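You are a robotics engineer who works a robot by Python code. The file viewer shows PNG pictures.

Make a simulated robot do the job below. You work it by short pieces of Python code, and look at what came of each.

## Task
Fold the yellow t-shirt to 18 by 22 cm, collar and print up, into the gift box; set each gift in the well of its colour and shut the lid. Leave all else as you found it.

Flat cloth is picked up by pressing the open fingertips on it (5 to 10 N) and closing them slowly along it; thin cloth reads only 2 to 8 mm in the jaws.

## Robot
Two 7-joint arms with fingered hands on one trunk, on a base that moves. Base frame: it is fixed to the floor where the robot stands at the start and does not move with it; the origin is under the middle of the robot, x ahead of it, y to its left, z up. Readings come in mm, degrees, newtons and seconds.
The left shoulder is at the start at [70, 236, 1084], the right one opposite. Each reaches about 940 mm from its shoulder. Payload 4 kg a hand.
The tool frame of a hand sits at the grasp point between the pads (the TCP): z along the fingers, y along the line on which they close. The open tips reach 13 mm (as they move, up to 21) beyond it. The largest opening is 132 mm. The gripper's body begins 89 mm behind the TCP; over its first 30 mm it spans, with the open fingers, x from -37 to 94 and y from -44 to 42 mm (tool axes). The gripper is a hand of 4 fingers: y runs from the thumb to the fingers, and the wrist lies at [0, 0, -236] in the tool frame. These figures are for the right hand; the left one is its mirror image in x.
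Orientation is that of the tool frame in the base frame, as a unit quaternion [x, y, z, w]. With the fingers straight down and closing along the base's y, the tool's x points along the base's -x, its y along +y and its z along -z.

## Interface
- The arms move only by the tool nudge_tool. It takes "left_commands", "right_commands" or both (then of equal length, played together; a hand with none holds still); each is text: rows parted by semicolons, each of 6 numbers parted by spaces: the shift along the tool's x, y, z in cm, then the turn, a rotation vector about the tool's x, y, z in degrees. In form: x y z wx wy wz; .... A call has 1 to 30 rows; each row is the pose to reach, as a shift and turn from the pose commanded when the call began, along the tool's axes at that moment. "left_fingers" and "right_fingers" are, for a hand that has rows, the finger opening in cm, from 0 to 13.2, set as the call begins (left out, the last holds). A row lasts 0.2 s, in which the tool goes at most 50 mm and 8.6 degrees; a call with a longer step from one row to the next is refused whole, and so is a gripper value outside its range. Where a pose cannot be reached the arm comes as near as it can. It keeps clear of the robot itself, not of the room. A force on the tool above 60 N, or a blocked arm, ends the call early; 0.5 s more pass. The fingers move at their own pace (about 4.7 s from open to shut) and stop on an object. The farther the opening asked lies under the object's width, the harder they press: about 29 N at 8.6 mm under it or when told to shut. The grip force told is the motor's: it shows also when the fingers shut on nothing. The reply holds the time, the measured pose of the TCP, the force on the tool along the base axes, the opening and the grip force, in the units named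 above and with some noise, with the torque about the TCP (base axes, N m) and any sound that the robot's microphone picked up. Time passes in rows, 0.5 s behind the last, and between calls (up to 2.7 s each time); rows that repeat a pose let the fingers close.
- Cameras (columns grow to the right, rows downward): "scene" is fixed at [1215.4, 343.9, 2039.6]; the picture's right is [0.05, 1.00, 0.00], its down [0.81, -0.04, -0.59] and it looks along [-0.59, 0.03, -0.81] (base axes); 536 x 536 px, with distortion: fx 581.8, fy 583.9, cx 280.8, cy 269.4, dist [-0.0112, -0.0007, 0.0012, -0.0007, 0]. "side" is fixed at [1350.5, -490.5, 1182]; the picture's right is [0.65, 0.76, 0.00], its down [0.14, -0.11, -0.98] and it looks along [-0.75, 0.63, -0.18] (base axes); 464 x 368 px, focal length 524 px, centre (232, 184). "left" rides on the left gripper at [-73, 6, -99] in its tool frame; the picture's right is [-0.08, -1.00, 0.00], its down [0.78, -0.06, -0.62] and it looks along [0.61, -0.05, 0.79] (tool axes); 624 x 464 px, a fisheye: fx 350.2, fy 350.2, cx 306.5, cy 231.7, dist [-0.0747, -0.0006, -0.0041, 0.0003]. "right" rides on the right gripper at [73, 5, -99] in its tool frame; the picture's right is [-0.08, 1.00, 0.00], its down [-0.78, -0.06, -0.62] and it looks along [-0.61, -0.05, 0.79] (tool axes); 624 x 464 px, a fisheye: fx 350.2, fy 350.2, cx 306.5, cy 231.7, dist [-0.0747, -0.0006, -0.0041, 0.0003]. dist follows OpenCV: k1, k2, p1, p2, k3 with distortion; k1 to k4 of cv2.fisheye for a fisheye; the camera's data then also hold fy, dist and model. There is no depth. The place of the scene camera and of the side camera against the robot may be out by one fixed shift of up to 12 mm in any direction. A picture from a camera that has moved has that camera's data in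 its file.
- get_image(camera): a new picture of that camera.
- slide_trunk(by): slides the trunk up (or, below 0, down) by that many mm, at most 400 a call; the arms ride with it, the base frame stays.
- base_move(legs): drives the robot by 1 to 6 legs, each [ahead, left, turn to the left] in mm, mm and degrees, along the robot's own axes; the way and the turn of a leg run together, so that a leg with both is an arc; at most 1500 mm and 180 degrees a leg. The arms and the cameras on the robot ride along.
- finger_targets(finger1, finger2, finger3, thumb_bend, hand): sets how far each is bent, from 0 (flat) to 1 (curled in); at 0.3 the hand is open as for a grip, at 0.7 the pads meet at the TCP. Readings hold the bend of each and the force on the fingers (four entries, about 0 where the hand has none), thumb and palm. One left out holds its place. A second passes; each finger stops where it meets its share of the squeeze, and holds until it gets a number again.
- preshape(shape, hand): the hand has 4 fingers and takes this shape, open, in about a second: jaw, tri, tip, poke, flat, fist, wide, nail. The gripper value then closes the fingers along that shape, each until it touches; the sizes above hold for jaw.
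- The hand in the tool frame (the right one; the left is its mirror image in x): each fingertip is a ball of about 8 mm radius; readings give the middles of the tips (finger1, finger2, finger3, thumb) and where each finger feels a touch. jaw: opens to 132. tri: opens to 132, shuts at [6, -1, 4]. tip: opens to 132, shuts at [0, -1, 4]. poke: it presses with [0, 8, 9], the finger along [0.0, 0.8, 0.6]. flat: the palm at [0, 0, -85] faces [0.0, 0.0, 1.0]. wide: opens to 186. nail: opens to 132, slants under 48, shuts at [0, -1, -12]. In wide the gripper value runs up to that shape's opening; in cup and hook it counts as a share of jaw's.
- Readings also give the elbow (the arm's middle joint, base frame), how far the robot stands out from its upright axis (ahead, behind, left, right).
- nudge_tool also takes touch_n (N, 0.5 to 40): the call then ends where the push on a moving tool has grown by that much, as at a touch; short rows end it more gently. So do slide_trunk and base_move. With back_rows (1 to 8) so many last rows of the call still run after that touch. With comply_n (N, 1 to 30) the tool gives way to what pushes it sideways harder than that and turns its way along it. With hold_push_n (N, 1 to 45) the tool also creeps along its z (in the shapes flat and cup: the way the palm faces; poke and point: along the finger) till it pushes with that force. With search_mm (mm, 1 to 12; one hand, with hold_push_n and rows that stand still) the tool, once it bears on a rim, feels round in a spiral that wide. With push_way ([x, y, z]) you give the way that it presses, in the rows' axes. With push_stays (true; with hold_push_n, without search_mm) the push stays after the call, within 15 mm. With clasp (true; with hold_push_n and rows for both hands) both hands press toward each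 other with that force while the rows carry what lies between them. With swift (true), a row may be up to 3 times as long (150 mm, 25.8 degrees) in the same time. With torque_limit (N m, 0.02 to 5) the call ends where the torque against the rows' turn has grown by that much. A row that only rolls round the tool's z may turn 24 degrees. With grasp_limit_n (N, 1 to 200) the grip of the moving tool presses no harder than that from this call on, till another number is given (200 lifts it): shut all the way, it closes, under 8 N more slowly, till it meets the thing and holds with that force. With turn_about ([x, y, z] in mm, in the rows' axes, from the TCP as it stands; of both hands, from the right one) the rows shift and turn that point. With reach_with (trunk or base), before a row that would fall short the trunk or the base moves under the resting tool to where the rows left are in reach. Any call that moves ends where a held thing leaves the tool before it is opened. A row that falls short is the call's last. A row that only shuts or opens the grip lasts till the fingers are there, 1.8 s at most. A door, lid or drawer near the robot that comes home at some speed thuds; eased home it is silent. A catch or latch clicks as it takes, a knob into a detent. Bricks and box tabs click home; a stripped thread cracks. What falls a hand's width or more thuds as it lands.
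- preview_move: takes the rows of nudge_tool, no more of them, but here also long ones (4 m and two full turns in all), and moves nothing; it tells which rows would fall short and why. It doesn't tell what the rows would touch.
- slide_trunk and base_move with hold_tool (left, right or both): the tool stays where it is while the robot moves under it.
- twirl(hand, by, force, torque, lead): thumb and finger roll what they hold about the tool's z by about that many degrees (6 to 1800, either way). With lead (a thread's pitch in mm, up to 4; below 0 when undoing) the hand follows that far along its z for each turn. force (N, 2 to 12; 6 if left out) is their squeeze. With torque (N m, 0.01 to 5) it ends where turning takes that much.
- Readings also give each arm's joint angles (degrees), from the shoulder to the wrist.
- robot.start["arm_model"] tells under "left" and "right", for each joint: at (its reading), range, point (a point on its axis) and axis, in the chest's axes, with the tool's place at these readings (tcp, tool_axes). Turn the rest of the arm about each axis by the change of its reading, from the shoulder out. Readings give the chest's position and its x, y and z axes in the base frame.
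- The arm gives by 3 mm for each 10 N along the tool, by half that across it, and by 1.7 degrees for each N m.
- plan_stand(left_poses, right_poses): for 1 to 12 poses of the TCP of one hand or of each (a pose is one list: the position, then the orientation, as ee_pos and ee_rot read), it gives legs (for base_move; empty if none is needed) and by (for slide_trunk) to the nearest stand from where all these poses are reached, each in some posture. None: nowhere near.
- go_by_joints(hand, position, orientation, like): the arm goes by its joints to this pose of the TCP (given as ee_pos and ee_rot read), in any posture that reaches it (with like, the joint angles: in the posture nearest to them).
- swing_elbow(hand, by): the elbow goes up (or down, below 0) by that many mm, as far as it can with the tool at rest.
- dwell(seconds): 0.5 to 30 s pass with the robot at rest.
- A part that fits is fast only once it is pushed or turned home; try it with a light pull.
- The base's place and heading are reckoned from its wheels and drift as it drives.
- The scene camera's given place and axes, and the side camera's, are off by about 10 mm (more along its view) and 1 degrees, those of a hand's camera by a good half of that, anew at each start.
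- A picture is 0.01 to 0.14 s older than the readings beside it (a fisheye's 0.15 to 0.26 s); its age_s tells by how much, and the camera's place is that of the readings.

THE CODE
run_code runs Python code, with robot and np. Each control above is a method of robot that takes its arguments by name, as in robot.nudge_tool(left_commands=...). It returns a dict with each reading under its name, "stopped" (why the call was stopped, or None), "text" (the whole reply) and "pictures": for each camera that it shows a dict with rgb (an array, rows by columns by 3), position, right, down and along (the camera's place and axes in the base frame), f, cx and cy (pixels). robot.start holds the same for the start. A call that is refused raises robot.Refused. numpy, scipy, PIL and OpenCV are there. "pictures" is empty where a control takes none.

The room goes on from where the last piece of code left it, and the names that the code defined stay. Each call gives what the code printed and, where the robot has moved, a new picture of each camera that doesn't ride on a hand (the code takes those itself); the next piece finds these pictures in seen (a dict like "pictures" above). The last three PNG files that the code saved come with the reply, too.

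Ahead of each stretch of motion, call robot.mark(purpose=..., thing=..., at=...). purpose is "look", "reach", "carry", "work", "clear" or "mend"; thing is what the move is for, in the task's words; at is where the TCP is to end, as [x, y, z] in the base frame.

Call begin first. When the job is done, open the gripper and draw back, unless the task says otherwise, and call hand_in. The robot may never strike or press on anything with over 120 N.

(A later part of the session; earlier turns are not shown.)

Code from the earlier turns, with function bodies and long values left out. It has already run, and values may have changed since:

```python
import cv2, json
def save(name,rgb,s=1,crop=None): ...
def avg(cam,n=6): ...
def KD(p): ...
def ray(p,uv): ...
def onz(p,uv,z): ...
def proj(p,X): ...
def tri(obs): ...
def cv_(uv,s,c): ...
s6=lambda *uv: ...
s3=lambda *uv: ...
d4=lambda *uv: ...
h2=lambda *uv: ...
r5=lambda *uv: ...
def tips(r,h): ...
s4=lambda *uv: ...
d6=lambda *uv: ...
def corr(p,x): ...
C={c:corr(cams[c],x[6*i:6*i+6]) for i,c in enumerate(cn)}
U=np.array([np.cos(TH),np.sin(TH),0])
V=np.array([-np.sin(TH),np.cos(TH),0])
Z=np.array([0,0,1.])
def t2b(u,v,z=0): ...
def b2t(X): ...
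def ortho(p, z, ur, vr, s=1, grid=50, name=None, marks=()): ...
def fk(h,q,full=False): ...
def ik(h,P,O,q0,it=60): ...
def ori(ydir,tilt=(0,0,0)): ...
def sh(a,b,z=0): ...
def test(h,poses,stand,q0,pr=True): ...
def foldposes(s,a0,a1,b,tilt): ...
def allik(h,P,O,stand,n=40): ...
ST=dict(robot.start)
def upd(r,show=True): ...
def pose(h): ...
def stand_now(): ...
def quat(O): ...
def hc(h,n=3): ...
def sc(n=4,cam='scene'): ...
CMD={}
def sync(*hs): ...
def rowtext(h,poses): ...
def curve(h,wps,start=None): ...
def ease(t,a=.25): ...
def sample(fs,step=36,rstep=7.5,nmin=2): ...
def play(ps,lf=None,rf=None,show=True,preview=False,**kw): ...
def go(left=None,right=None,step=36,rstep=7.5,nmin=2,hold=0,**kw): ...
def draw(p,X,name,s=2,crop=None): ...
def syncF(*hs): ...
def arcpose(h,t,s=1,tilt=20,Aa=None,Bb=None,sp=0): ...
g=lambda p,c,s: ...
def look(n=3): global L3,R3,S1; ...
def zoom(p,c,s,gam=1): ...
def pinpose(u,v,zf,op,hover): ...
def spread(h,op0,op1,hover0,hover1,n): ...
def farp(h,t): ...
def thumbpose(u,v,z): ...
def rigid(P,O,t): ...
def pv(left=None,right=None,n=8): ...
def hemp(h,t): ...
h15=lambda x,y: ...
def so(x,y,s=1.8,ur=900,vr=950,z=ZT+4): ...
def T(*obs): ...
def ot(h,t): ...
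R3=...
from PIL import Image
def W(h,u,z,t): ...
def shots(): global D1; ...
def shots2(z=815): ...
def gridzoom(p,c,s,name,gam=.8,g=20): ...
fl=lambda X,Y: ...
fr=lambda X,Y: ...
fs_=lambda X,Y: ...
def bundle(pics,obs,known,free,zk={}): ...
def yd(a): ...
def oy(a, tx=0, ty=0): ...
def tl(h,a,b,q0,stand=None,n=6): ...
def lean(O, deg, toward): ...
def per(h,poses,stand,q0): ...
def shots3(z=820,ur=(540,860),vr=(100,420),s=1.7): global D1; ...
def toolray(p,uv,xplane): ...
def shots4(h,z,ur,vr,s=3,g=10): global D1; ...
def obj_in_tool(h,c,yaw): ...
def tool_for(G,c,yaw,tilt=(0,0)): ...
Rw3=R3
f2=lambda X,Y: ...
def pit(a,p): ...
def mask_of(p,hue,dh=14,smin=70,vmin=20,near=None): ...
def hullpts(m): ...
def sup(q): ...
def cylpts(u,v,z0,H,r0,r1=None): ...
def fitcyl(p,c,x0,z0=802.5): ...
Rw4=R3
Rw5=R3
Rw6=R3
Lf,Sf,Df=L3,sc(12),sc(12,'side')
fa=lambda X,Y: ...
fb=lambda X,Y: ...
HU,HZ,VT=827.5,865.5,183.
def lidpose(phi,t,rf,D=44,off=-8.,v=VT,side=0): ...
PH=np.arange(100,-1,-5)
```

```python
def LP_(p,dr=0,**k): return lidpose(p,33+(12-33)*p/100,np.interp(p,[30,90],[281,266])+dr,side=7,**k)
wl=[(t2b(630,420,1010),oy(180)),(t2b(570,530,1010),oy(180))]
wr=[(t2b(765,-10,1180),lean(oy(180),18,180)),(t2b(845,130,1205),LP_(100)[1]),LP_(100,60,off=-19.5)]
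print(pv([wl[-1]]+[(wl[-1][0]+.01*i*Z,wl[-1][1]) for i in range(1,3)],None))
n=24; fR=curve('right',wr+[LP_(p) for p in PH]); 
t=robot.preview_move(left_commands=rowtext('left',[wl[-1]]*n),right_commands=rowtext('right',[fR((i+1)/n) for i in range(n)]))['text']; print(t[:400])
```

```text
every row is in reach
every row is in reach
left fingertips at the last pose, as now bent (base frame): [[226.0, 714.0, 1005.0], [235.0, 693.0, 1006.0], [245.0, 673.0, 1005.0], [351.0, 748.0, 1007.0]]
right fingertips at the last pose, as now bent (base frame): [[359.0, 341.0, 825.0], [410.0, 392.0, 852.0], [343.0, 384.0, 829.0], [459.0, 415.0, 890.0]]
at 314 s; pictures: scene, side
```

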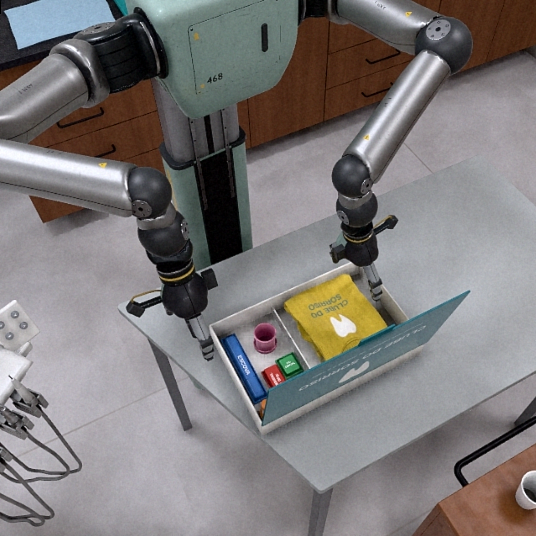

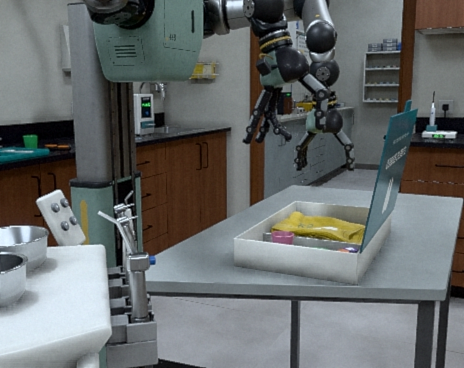

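```python
robot.mark(purpose='reach',thing='lid of the gift box',at=list(wr[-1][0]))
r=upd(robot.preshape(shape='jaw',hand='right'),False)
r=go(wl,wr,step=30,rf=36)
print(np.round([b2t(t) for t in tips(ST,'right')],1))
look(); D1=sc(4,'side'); gridzoom(R3,(0,0,624,464),2,'l.png',gam=.8,g=40); Image.fromarray(zoom(D1,(300,0,464,160),6,.8)).save('d.png')
```

```text
t 318.6 stopped None
  left [ 568.9  531.2 1010.8] F [0.6 0.4 0. ] w 109.2 g 0.1 q [ 108.   57. -126.  121.  -67.   -2.  -34.]
  right [ 884.   182.5 1199.9] F [ 0.8 -0.   0.1] w 36.0 g 0.1 q [ 113.   10. -116.   61.  -68.   24.  -31.]
[[ 860.4  160.8 1186.9]
 [ 859.3  183.2 1189.8]
 [ 859.4  205.6 1192.5]
 [ 912.   183.1 1201.4]]
at 319 s; pictures: scene, side, l.png, d.png
```

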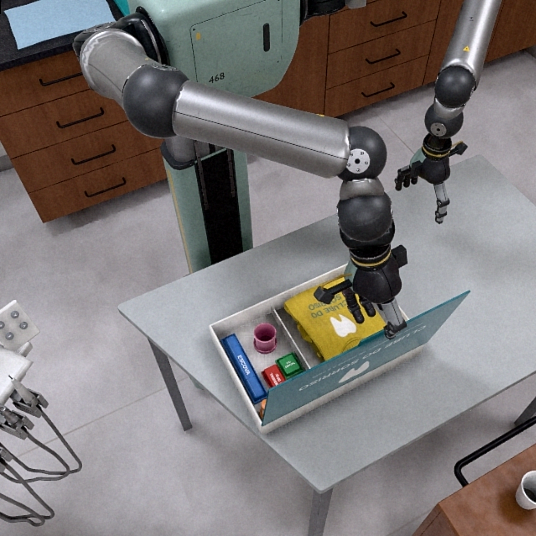

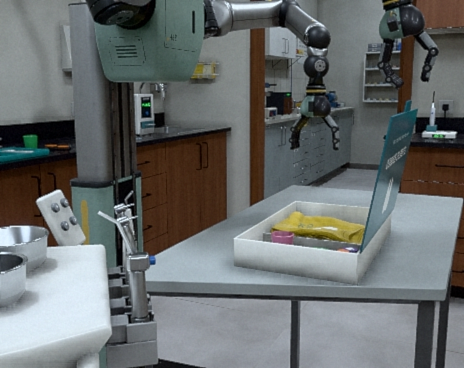

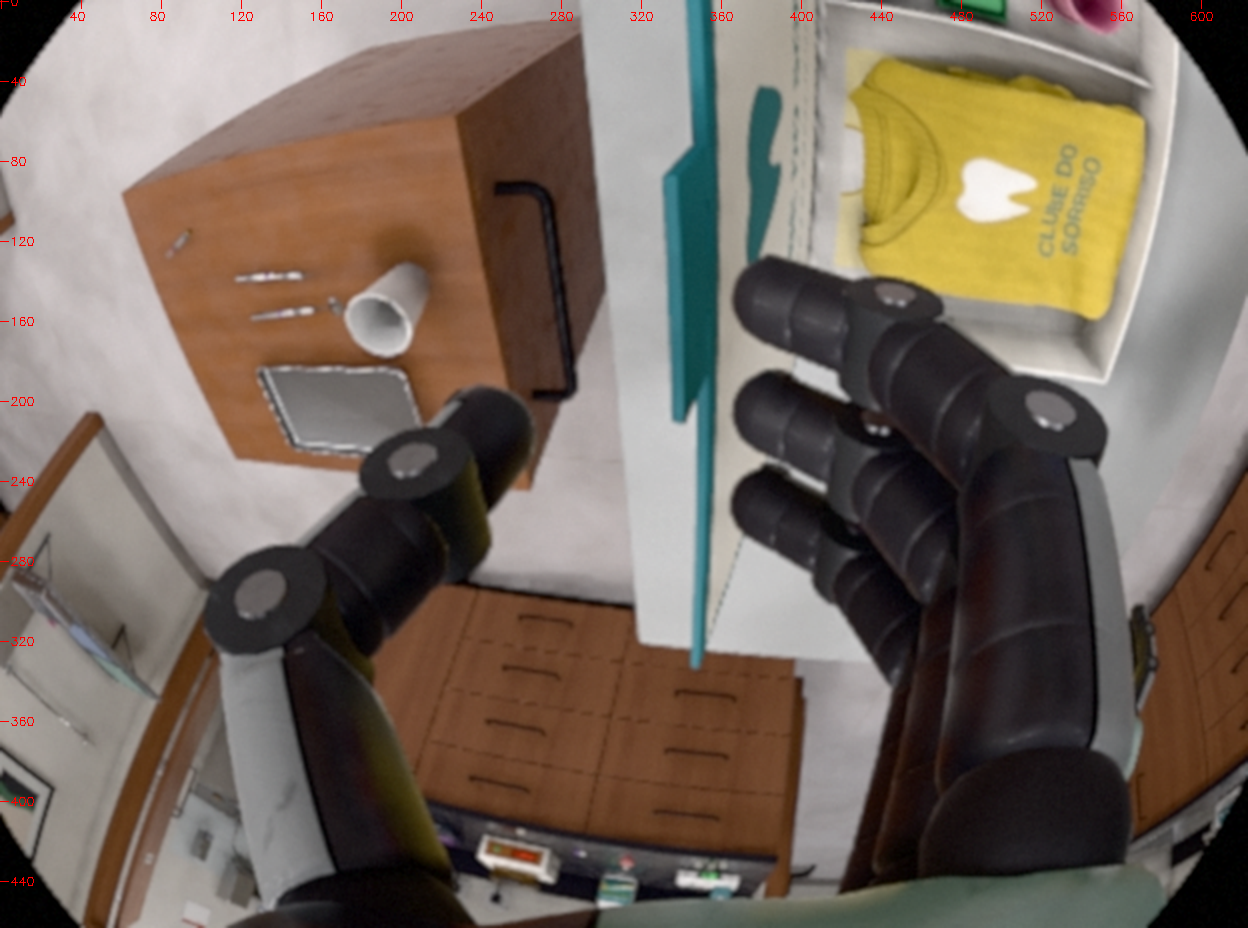

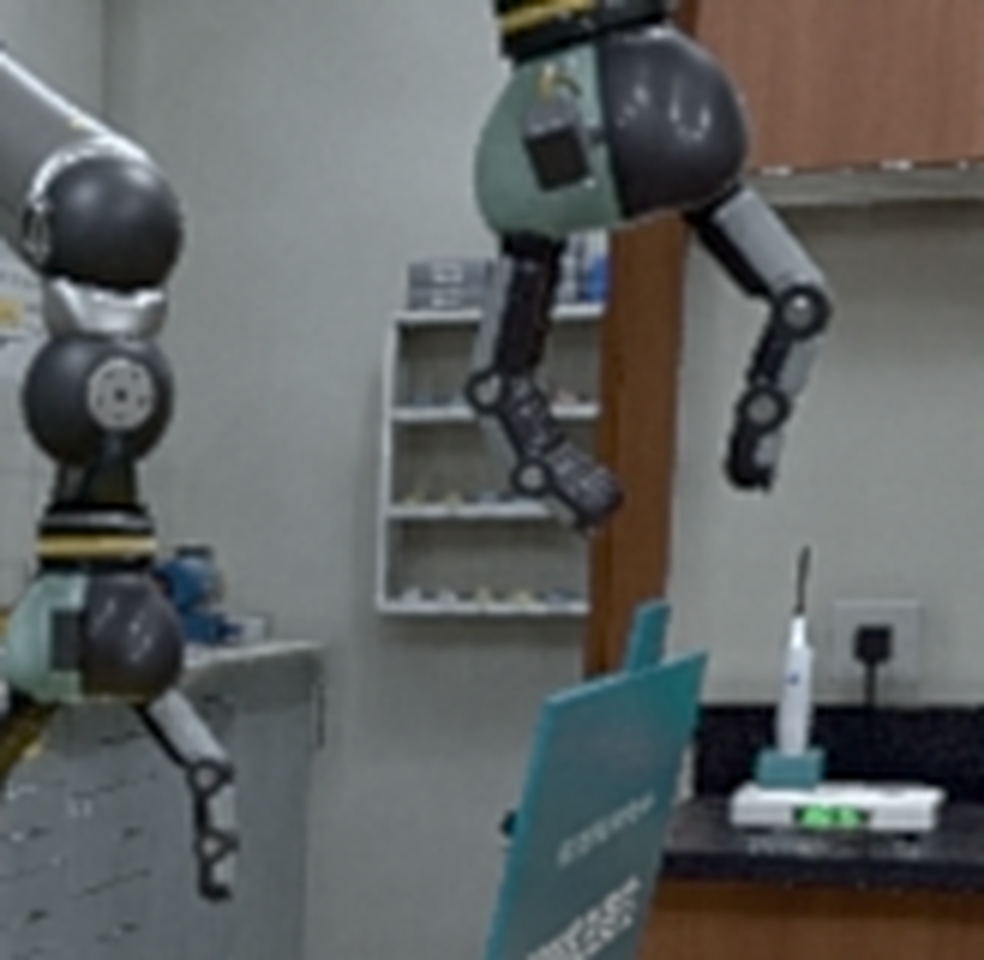

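```python
Rl=R3
print([b2t(onz(R3,f2(*p),1153.3)) for p in((671,176),(679,420))],[b2t(onz(R3,f2(*p),1128.5)) for p in((700,60),(697,665))])
print([ (b2t(P+O@np.array([0,21,5])),b2t(P+O@np.array([0,-23,4]))) for P,O in(LP_(100,off=-19),LP_(90),LP_(45),LP_(0))])
ims=[ortho(R3,z,(540,840),(110,400),1.8,grid=25) for z in(812,835)]
Image.fromarray(np.hstack(ims)).save('o.png')
```

```text
[array([ 880.7,  151.6, 1153.3]), array([ 880.5,  219.7, 1153.3])] [array([ 876.2,  130.2, 1128.5]), array([ 875.4,  397.7, 1128.5])]
[(array([ 855. ,  183. , 1130.8]), array([ 897.8,  182.9, 1140.9])), (array([ 819.5,  183. , 1131.5]), array([ 861.9,  182.9, 1143.2])), (array([ 625.8,  183. , 1055.9]), array([ 665.7,  182.9, 1074.4])), (array([546.5, 183. , 857.5]), array([582.9, 182.9, 882.3]))]
at 319 s; pictures: o.png
```

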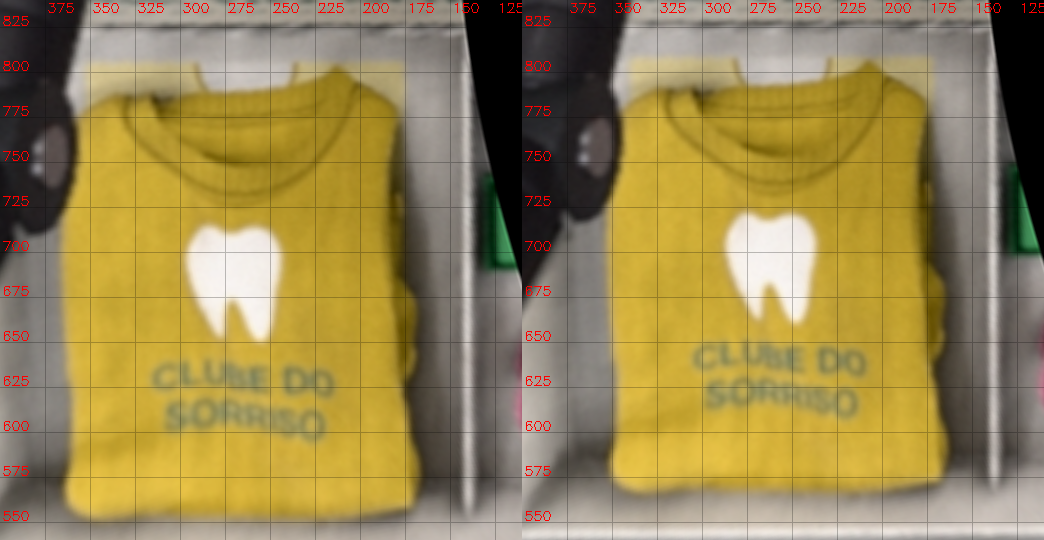

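```python
def LP_(p,dr=0,**k): return lidpose(p,33+(12-33)*p/100,np.interp(p,[30,90],[281,263])+dr,side=7,v=185,**k)
robot.mark(purpose='reach',thing='lid of the gift box',at=list(LP_(100,off=-20)[0]))
r=go(right=[LP_(100,30,off=-20),LP_(100,off=-20)],step=18,rf=26)
robot.mark(purpose='work',thing='shut the lid of the gift box',at=list(LP_(0)[0]))
r=play({'right':[LP_(p,off=np.interp(p,[88,100],[-10,-20])) for p in(98,96,94,92,90,88)]},touch_n=4)
print(ST['right_finger forces'],ST.get('right_touch'),ST['right_fingertips'])
look(); D1=sc(4,'side'); gridzoom(R3,(100,0,560,400),2,'l.png',gam=.8,g=40); Image.fromarray(zoom(D1,(220,30,450,300),4,.8)).save('d.png')
```

```text
t 320.1 stopped None
  left [ 569.   531.  1010.8] F [ 0.7  0.7 -0.1] w 109.2 g 0.1 q [ 108.   57. -126.  121.  -67.   -2.  -34.]
  right [ 872.9  183.8 1137.8] F [1.1 0.  0.3] w 26.0 g 0.1 q [ 108.   12. -115.   67.  -64.   17.  -27.]
t 322.3 stopped None
  left [ 568.9  530.9 1010.8] F [0.7 0.5 0. ] w 109.2 g 0.2 q [ 108.   57. -126.  121.  -67.   -2.  -34.]
  right [ 826.6  183.8 1139.4] F [0.8 0.4 0.3] w 26.0 g 0.1 q [ 110.   19. -112.   84.  -65.    8.  -19.]
[0.0, 0.1, 0.0, 0.2, 0.0, 0.0] [None, [0.0, 20.8, 5.2], None, [0.5, -21.5, 3.9]] [[22.8, 21.1, 4.6], [-0.6, 20.8, 4.9], [-22.9, 20.6, 5.4], [-0.4, -21.7, 4.9]]
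at 322 s; pictures: scene, side, l.png, d.png
```

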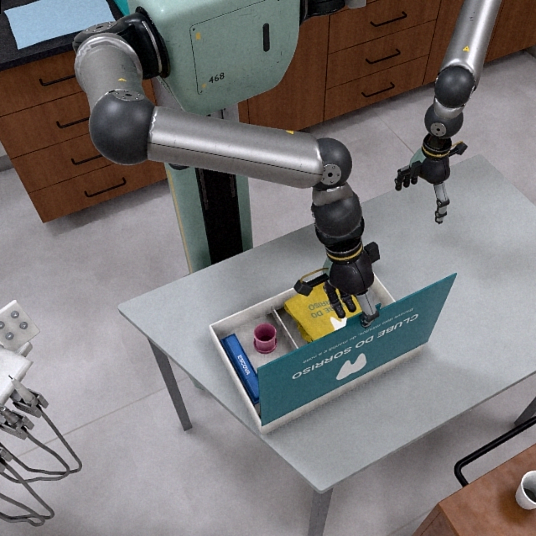

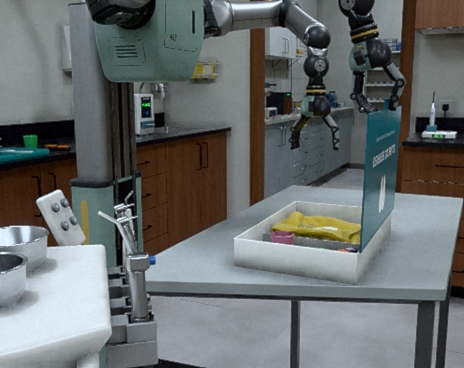

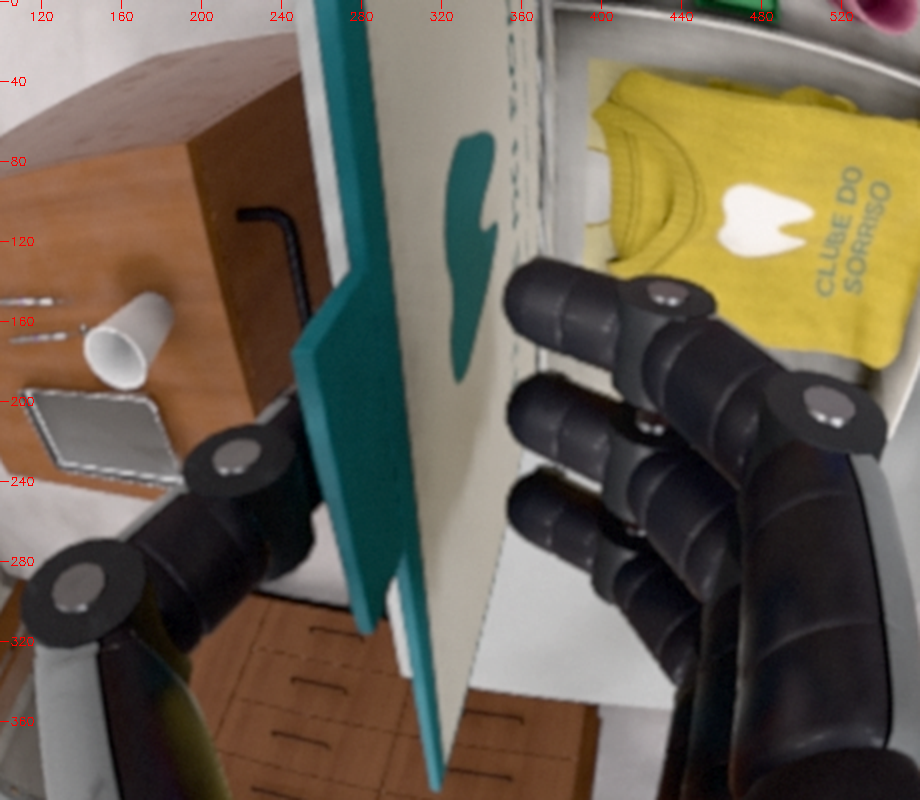

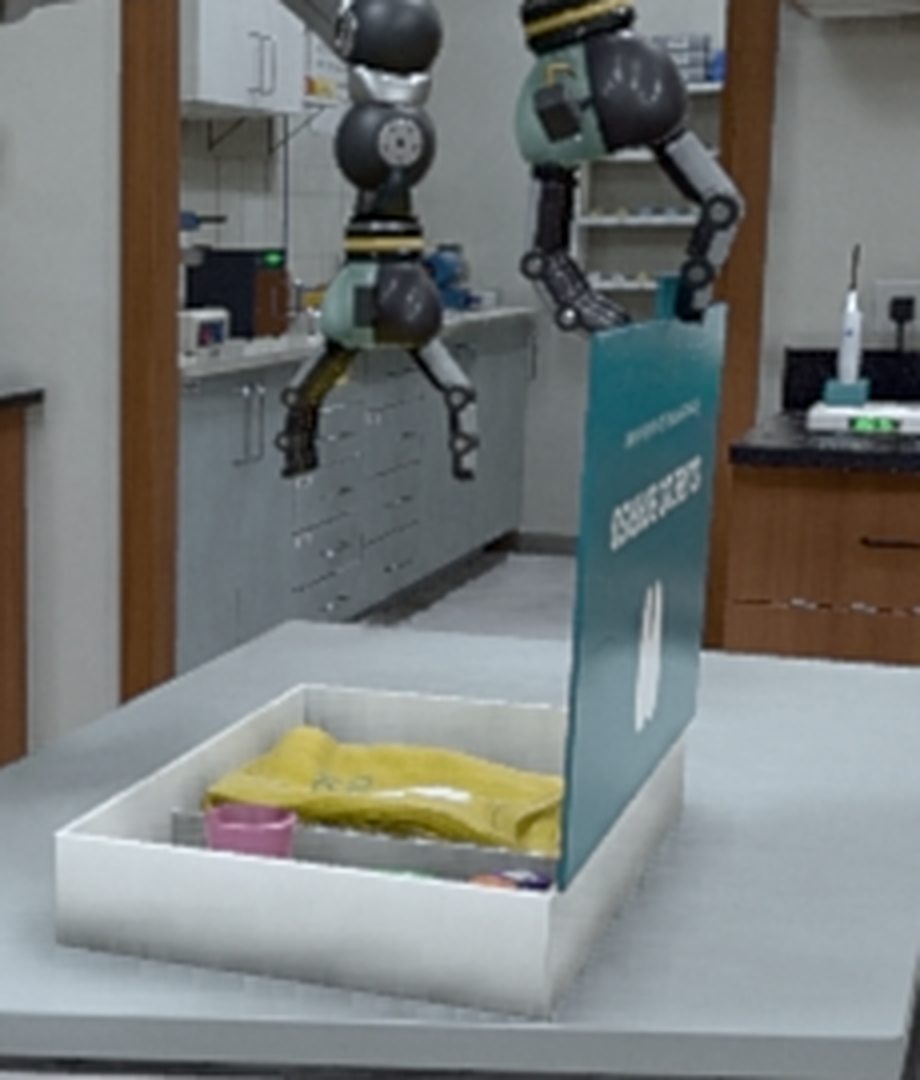

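```python
ph=[86,83,79,74,68.5,63,57.5,52,46.5,41,35.5,30,25,20.5,17,14.5,13]
r=play({'right':[LP_(p,off=-9) for p in ph]})
print(ST['right_finger forces'],ST.get('right_touch'),np.round([b2t(t) for t in tips(ST,'right')],1))
look(); D1=sc(4,'side'); gridzoom(R3,(100,0,560,400),2,'l.png',gam=.8,g=40); Image.fromarray(zoom(D1,(180,110,410,300),5,.8)).save('d.png')
```

```text
t 326.2 stopped None
  left [ 569.1  531.1 1010.8] F [0.6 0.3 0.2] w 109.2 g 0.0 q [ 108.   57. -126.  121.  -67.   -2.  -34.]
  right [566.3 183.5 935.2] F [1.1 0.2 0.8] w 25.6 g 0.0 q [  88.    4. -129.  126.  -71.  -52.   38.]
[0.0, 0.0, 0.6, 0.1, 0.0, 0.1] [None, None, [-24.1, 21.1, -5.7], None] [[551.7 161.5 918.2]
 [550.8 184.7 920.6]
 [549.9 206.9 922.6]
 [587.5 184.4 942. ]]
at 326 s; pictures: scene, side, l.png, d.png
```

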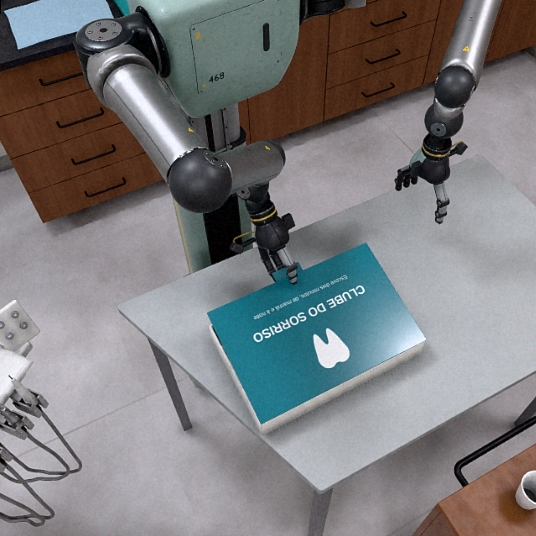

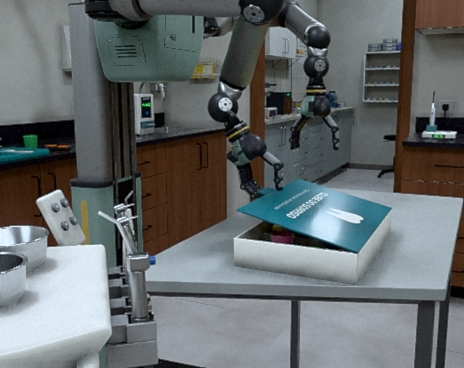

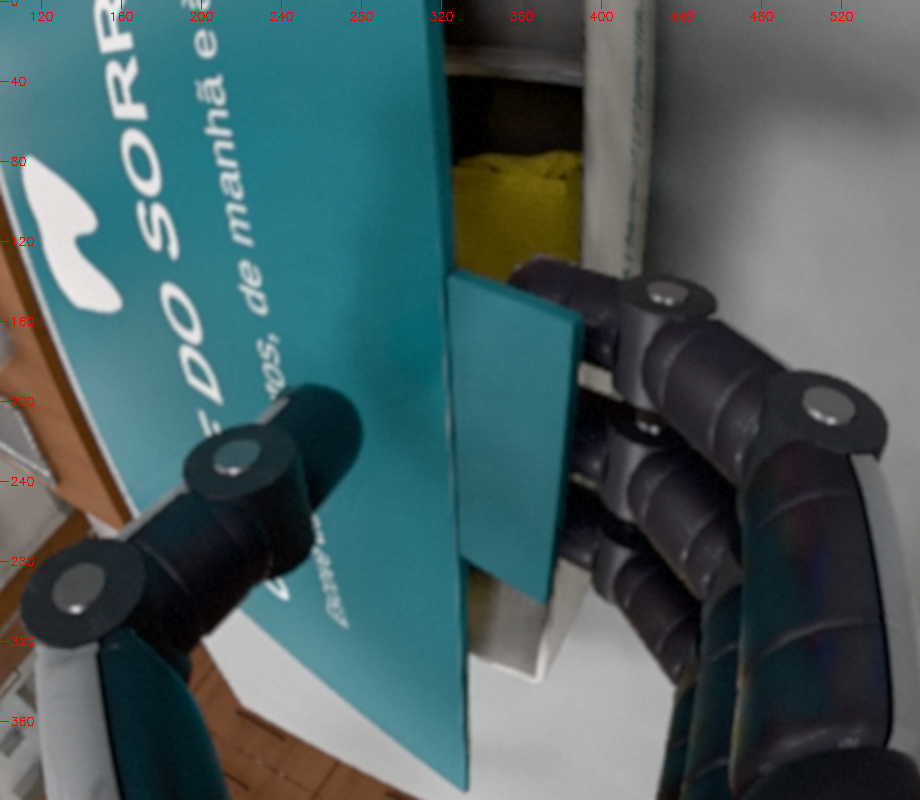

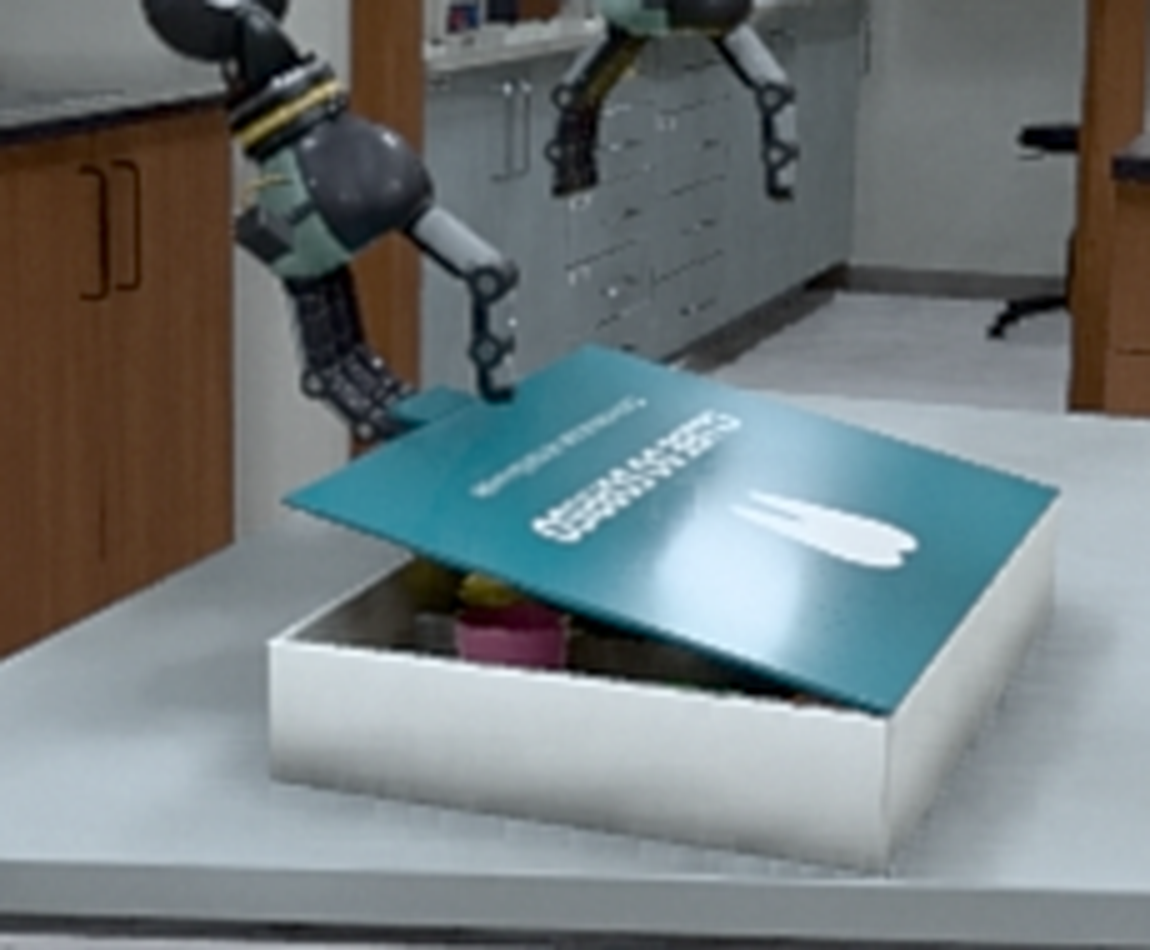

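```python
r=play({'right':[LP_(p,dr=2,off=-9) for p in(11.5,9,6.5,4.4,2.8,1.6)]})
r=play({'right':[LP_(p,dr=2,off=-9) for p in(1.0,.4,-.2,-.8,-1.4,-2.0,-2.6)]},touch_n=5)
print(r['text'][-600:])
print(ST['right_finger forces'],ST.get('right_touch'),np.round([b2t(t) for t in tips(ST,'right')],1))
look(); D1=sc(4,'side'); gridzoom(R3,(100,0,560,400),2,'l.png',gam=.8,g=40); Image.fromarray(zoom(D1,(180,130,410,300),5,.8)).save('d.png')
```

```text
t 328.0 stopped None
  left [ 569.   531.2 1010.6] F [0.6 0.7 0.1] w 109.2 g 0.1 q [ 108.   57. -126.  121.  -67.   -2.  -34.]
  right [558.7 183.6 879.8] F [ 1.  -0.2  0.8] w 25.6 g 0.0 q [  79.    3. -133.  118.  -68.  -61.   32.]
t 329.7 stopped stopped in row 6 (right hand): the force on the tool changed by as much as was asked; the commanded pose now lies on the row's line, as far along as the tool got
  left [ 569.   531.2 1010.6] F [ 0.4  0.6 -0.1] w 109.2 g 0.0 q [ 108.   57. -126.  121.  -67.   -2.  -34.]
  right [558.8 183.2 868.8] F [1.1 0.3 2.7] w 26.4 g 0.0 q [  74.    7. -130.  116.  -68.  -65.   26.]
, -17.4, 11.6]]
right_joint angles: [74.4, 7.2, -129.5, 115.9, -67.8, -64.7, 26.0]
right_elbow: [544.2, 225.9, 1277.1]
right joints allow a turn about the tool's z of: [360.0, -210.0]
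trunk travel left (down, up): [-869.0, 71.0]
robot x, y, heading: [71.4, 245.3, 30.2]
stands out: [510.0, 290.0, 600.0, 330.0]
chest position: [73.7, 251.4, 1389.1]
chest axes: [[0.8661, 0.4998, -0.0031], [-0.4998, 0.8661, -0.0014], [0.002, 0.0028, 1.0]]
stopped in row 6 (right hand): the force on the tool changed by as much as was asked; the commanded pose now lies on the row's line, as far along as the tool got
[0.1, 0.0, 0.0, 0.0, 1.3, 0.0] [None, None, None, [1.7, -17.4, 11.6]] [[545.  161.2 851.1]
 [544.  184.5 853.4]
 [543.1 206.6 854.9]
 [580.6 184.5 878.2]]
at 330 s; pictures: scene, side, l.png, d.png
```

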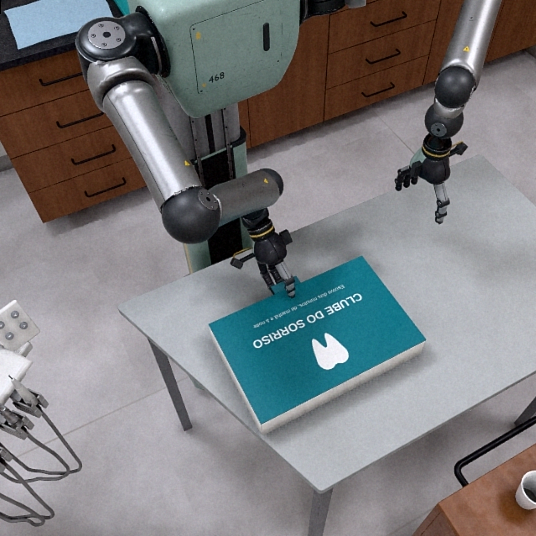

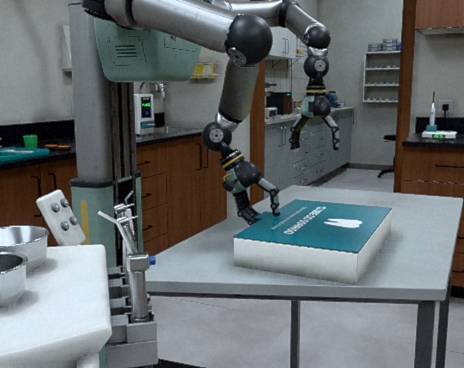

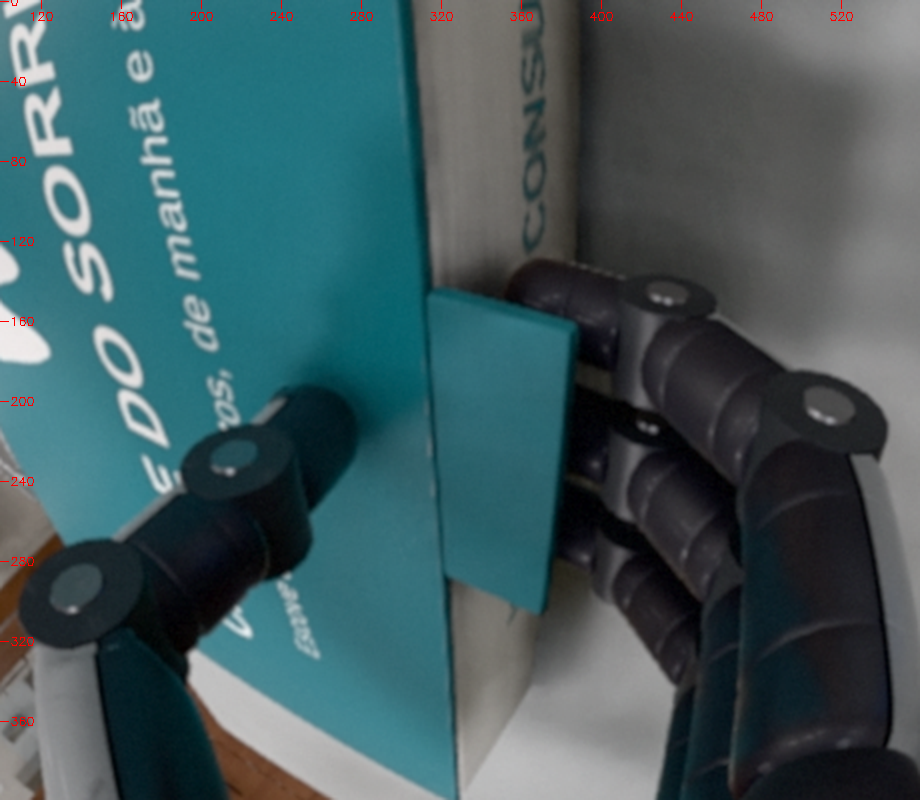

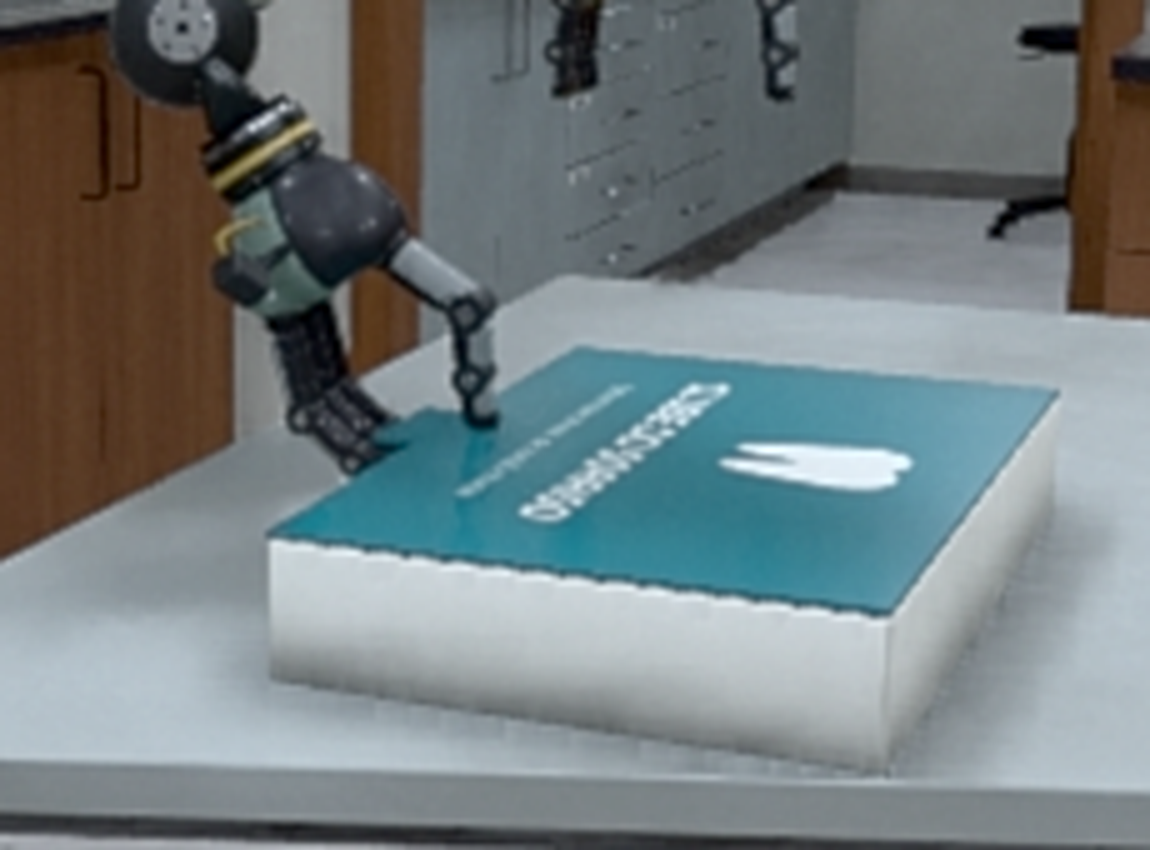

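```python
sync('right'); P,O=CMD['right']
w=[(P-10*U+1*Z,O),(P-28*U+3*Z,O),(P-42*U+40*Z-15*V,lean(oy(180),24,195)),(t2b(515,60,975),lean(oy(180),8,200)),(t2b(520,-50,1010),oy(180))]
print(pv(right=w,n=10))
robot.mark(purpose='clear',thing='lid of the gift box',at=list(w[-1][0]))
r=play({'right':[(P,O),(P-2*U+.5*Z,O),(P-9*U+1*Z,O),(P-18*U+2*Z,O)]},rf=110)
r=go(right=w[1:],step=30)
look(); D1=sc(8,'side'); S1=sc(8)
Image.fromarray(zoom(D1,(100,130,430,310),4,.85)).save('d.png')
Image.fromarray(np.hstack([cv2.resize(C['S']['rgb'],None,fx=1.4,fy=1.4,interpolation=cv2.INTER_CUBIC),cv2.resize(S1['rgb'],None,fx=1.4,fy=1.4,interpolation=cv2.INTER_CUBIC)])).save('s.png')
print([l for l in r['text'].split('\n') if 'sound' in l or 'heard' in l])
```

```text
every row is in reach
t 332.7 stopped None
  left [ 569.1  531.1 1010.8] F [0.4 0.7 0.1] w 109.2 g 0.0 q [ 108.   57. -126.  121.  -67.   -2.  -34.]
  right [540.4 183.2 870.2] F [0.8 0.3 1.2] w 110.0 g 0.0 q [  71.    6. -128.  117.  -77.  -67.   34.]
t 336.9 stopped None
  left [ 569.   530.2 1011.1] F [ 0.5  0.6 -0.1] w 109.2 g 0.0 q [ 108.   57. -126.  121.  -67.   -2.  -34.]
  right [ 521.2  -49.3 1009.4] F [ 0.3 -0.1  0.3] w 110.0 g 0.0 q [ 104.   62. -123.  140.  -71.  -12.  -11.]
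[]
at 337 s; pictures: scene, side, l.png, d.png, s.png
```

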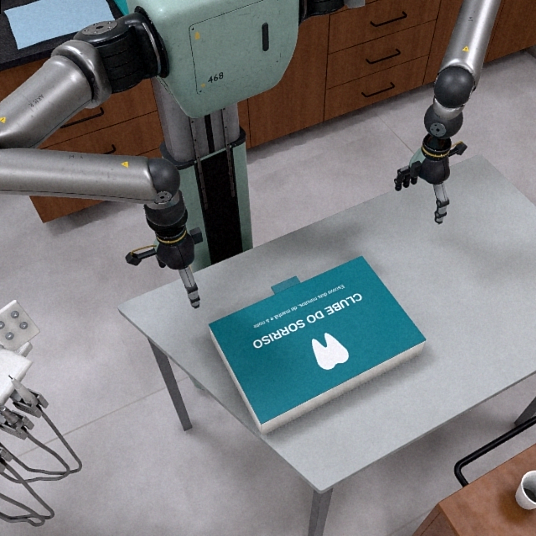

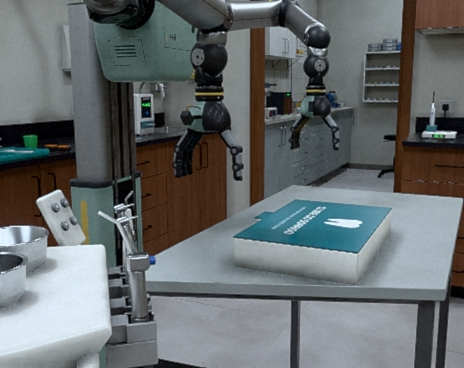

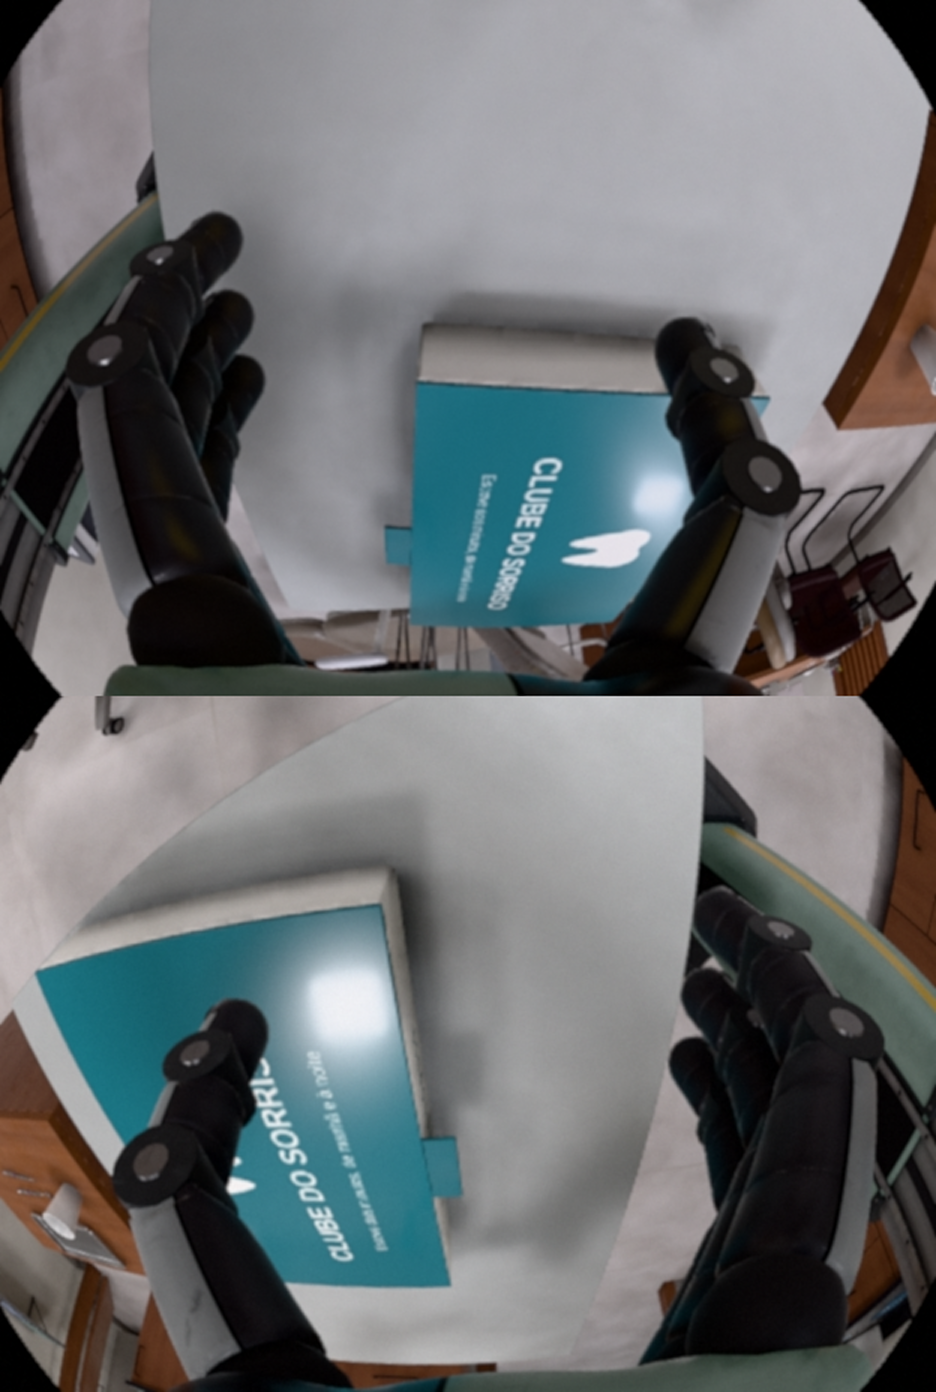

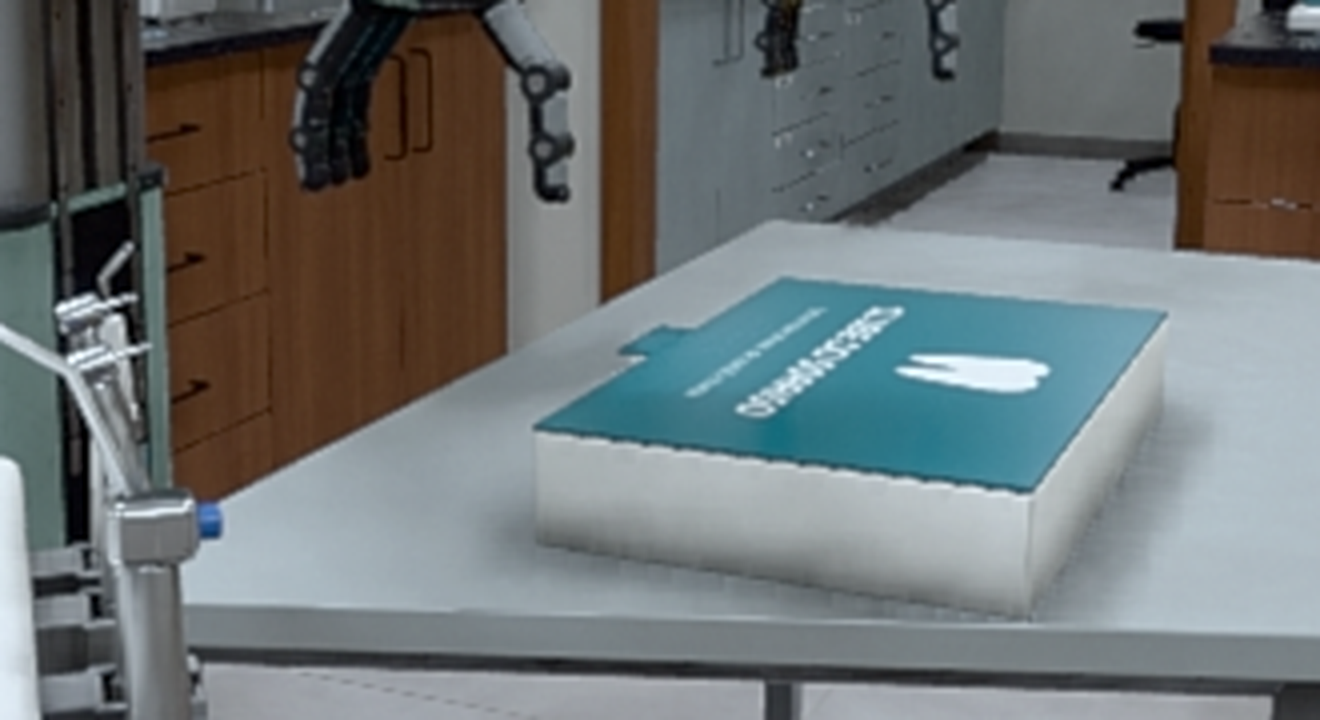

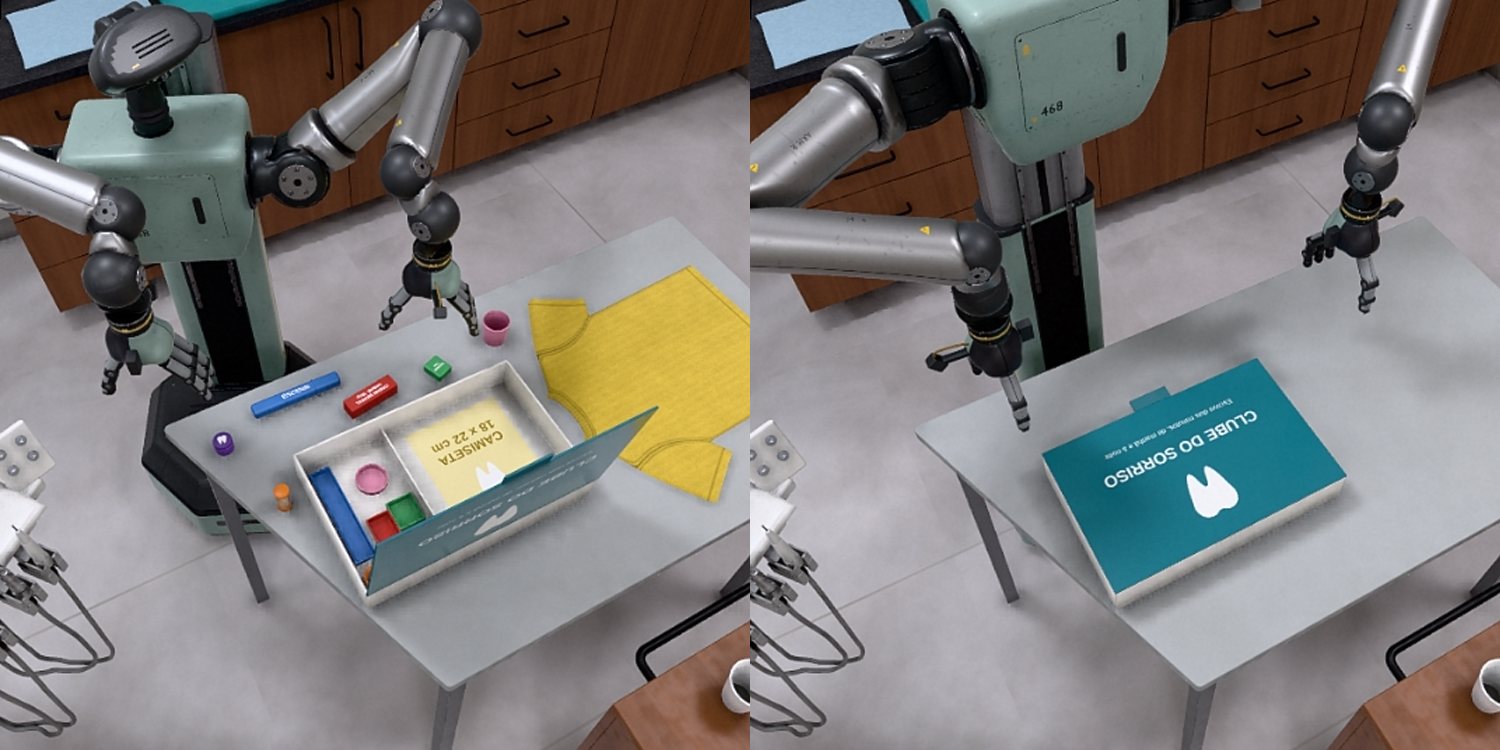

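Request:
hand_in()

```text
Handed in.
```

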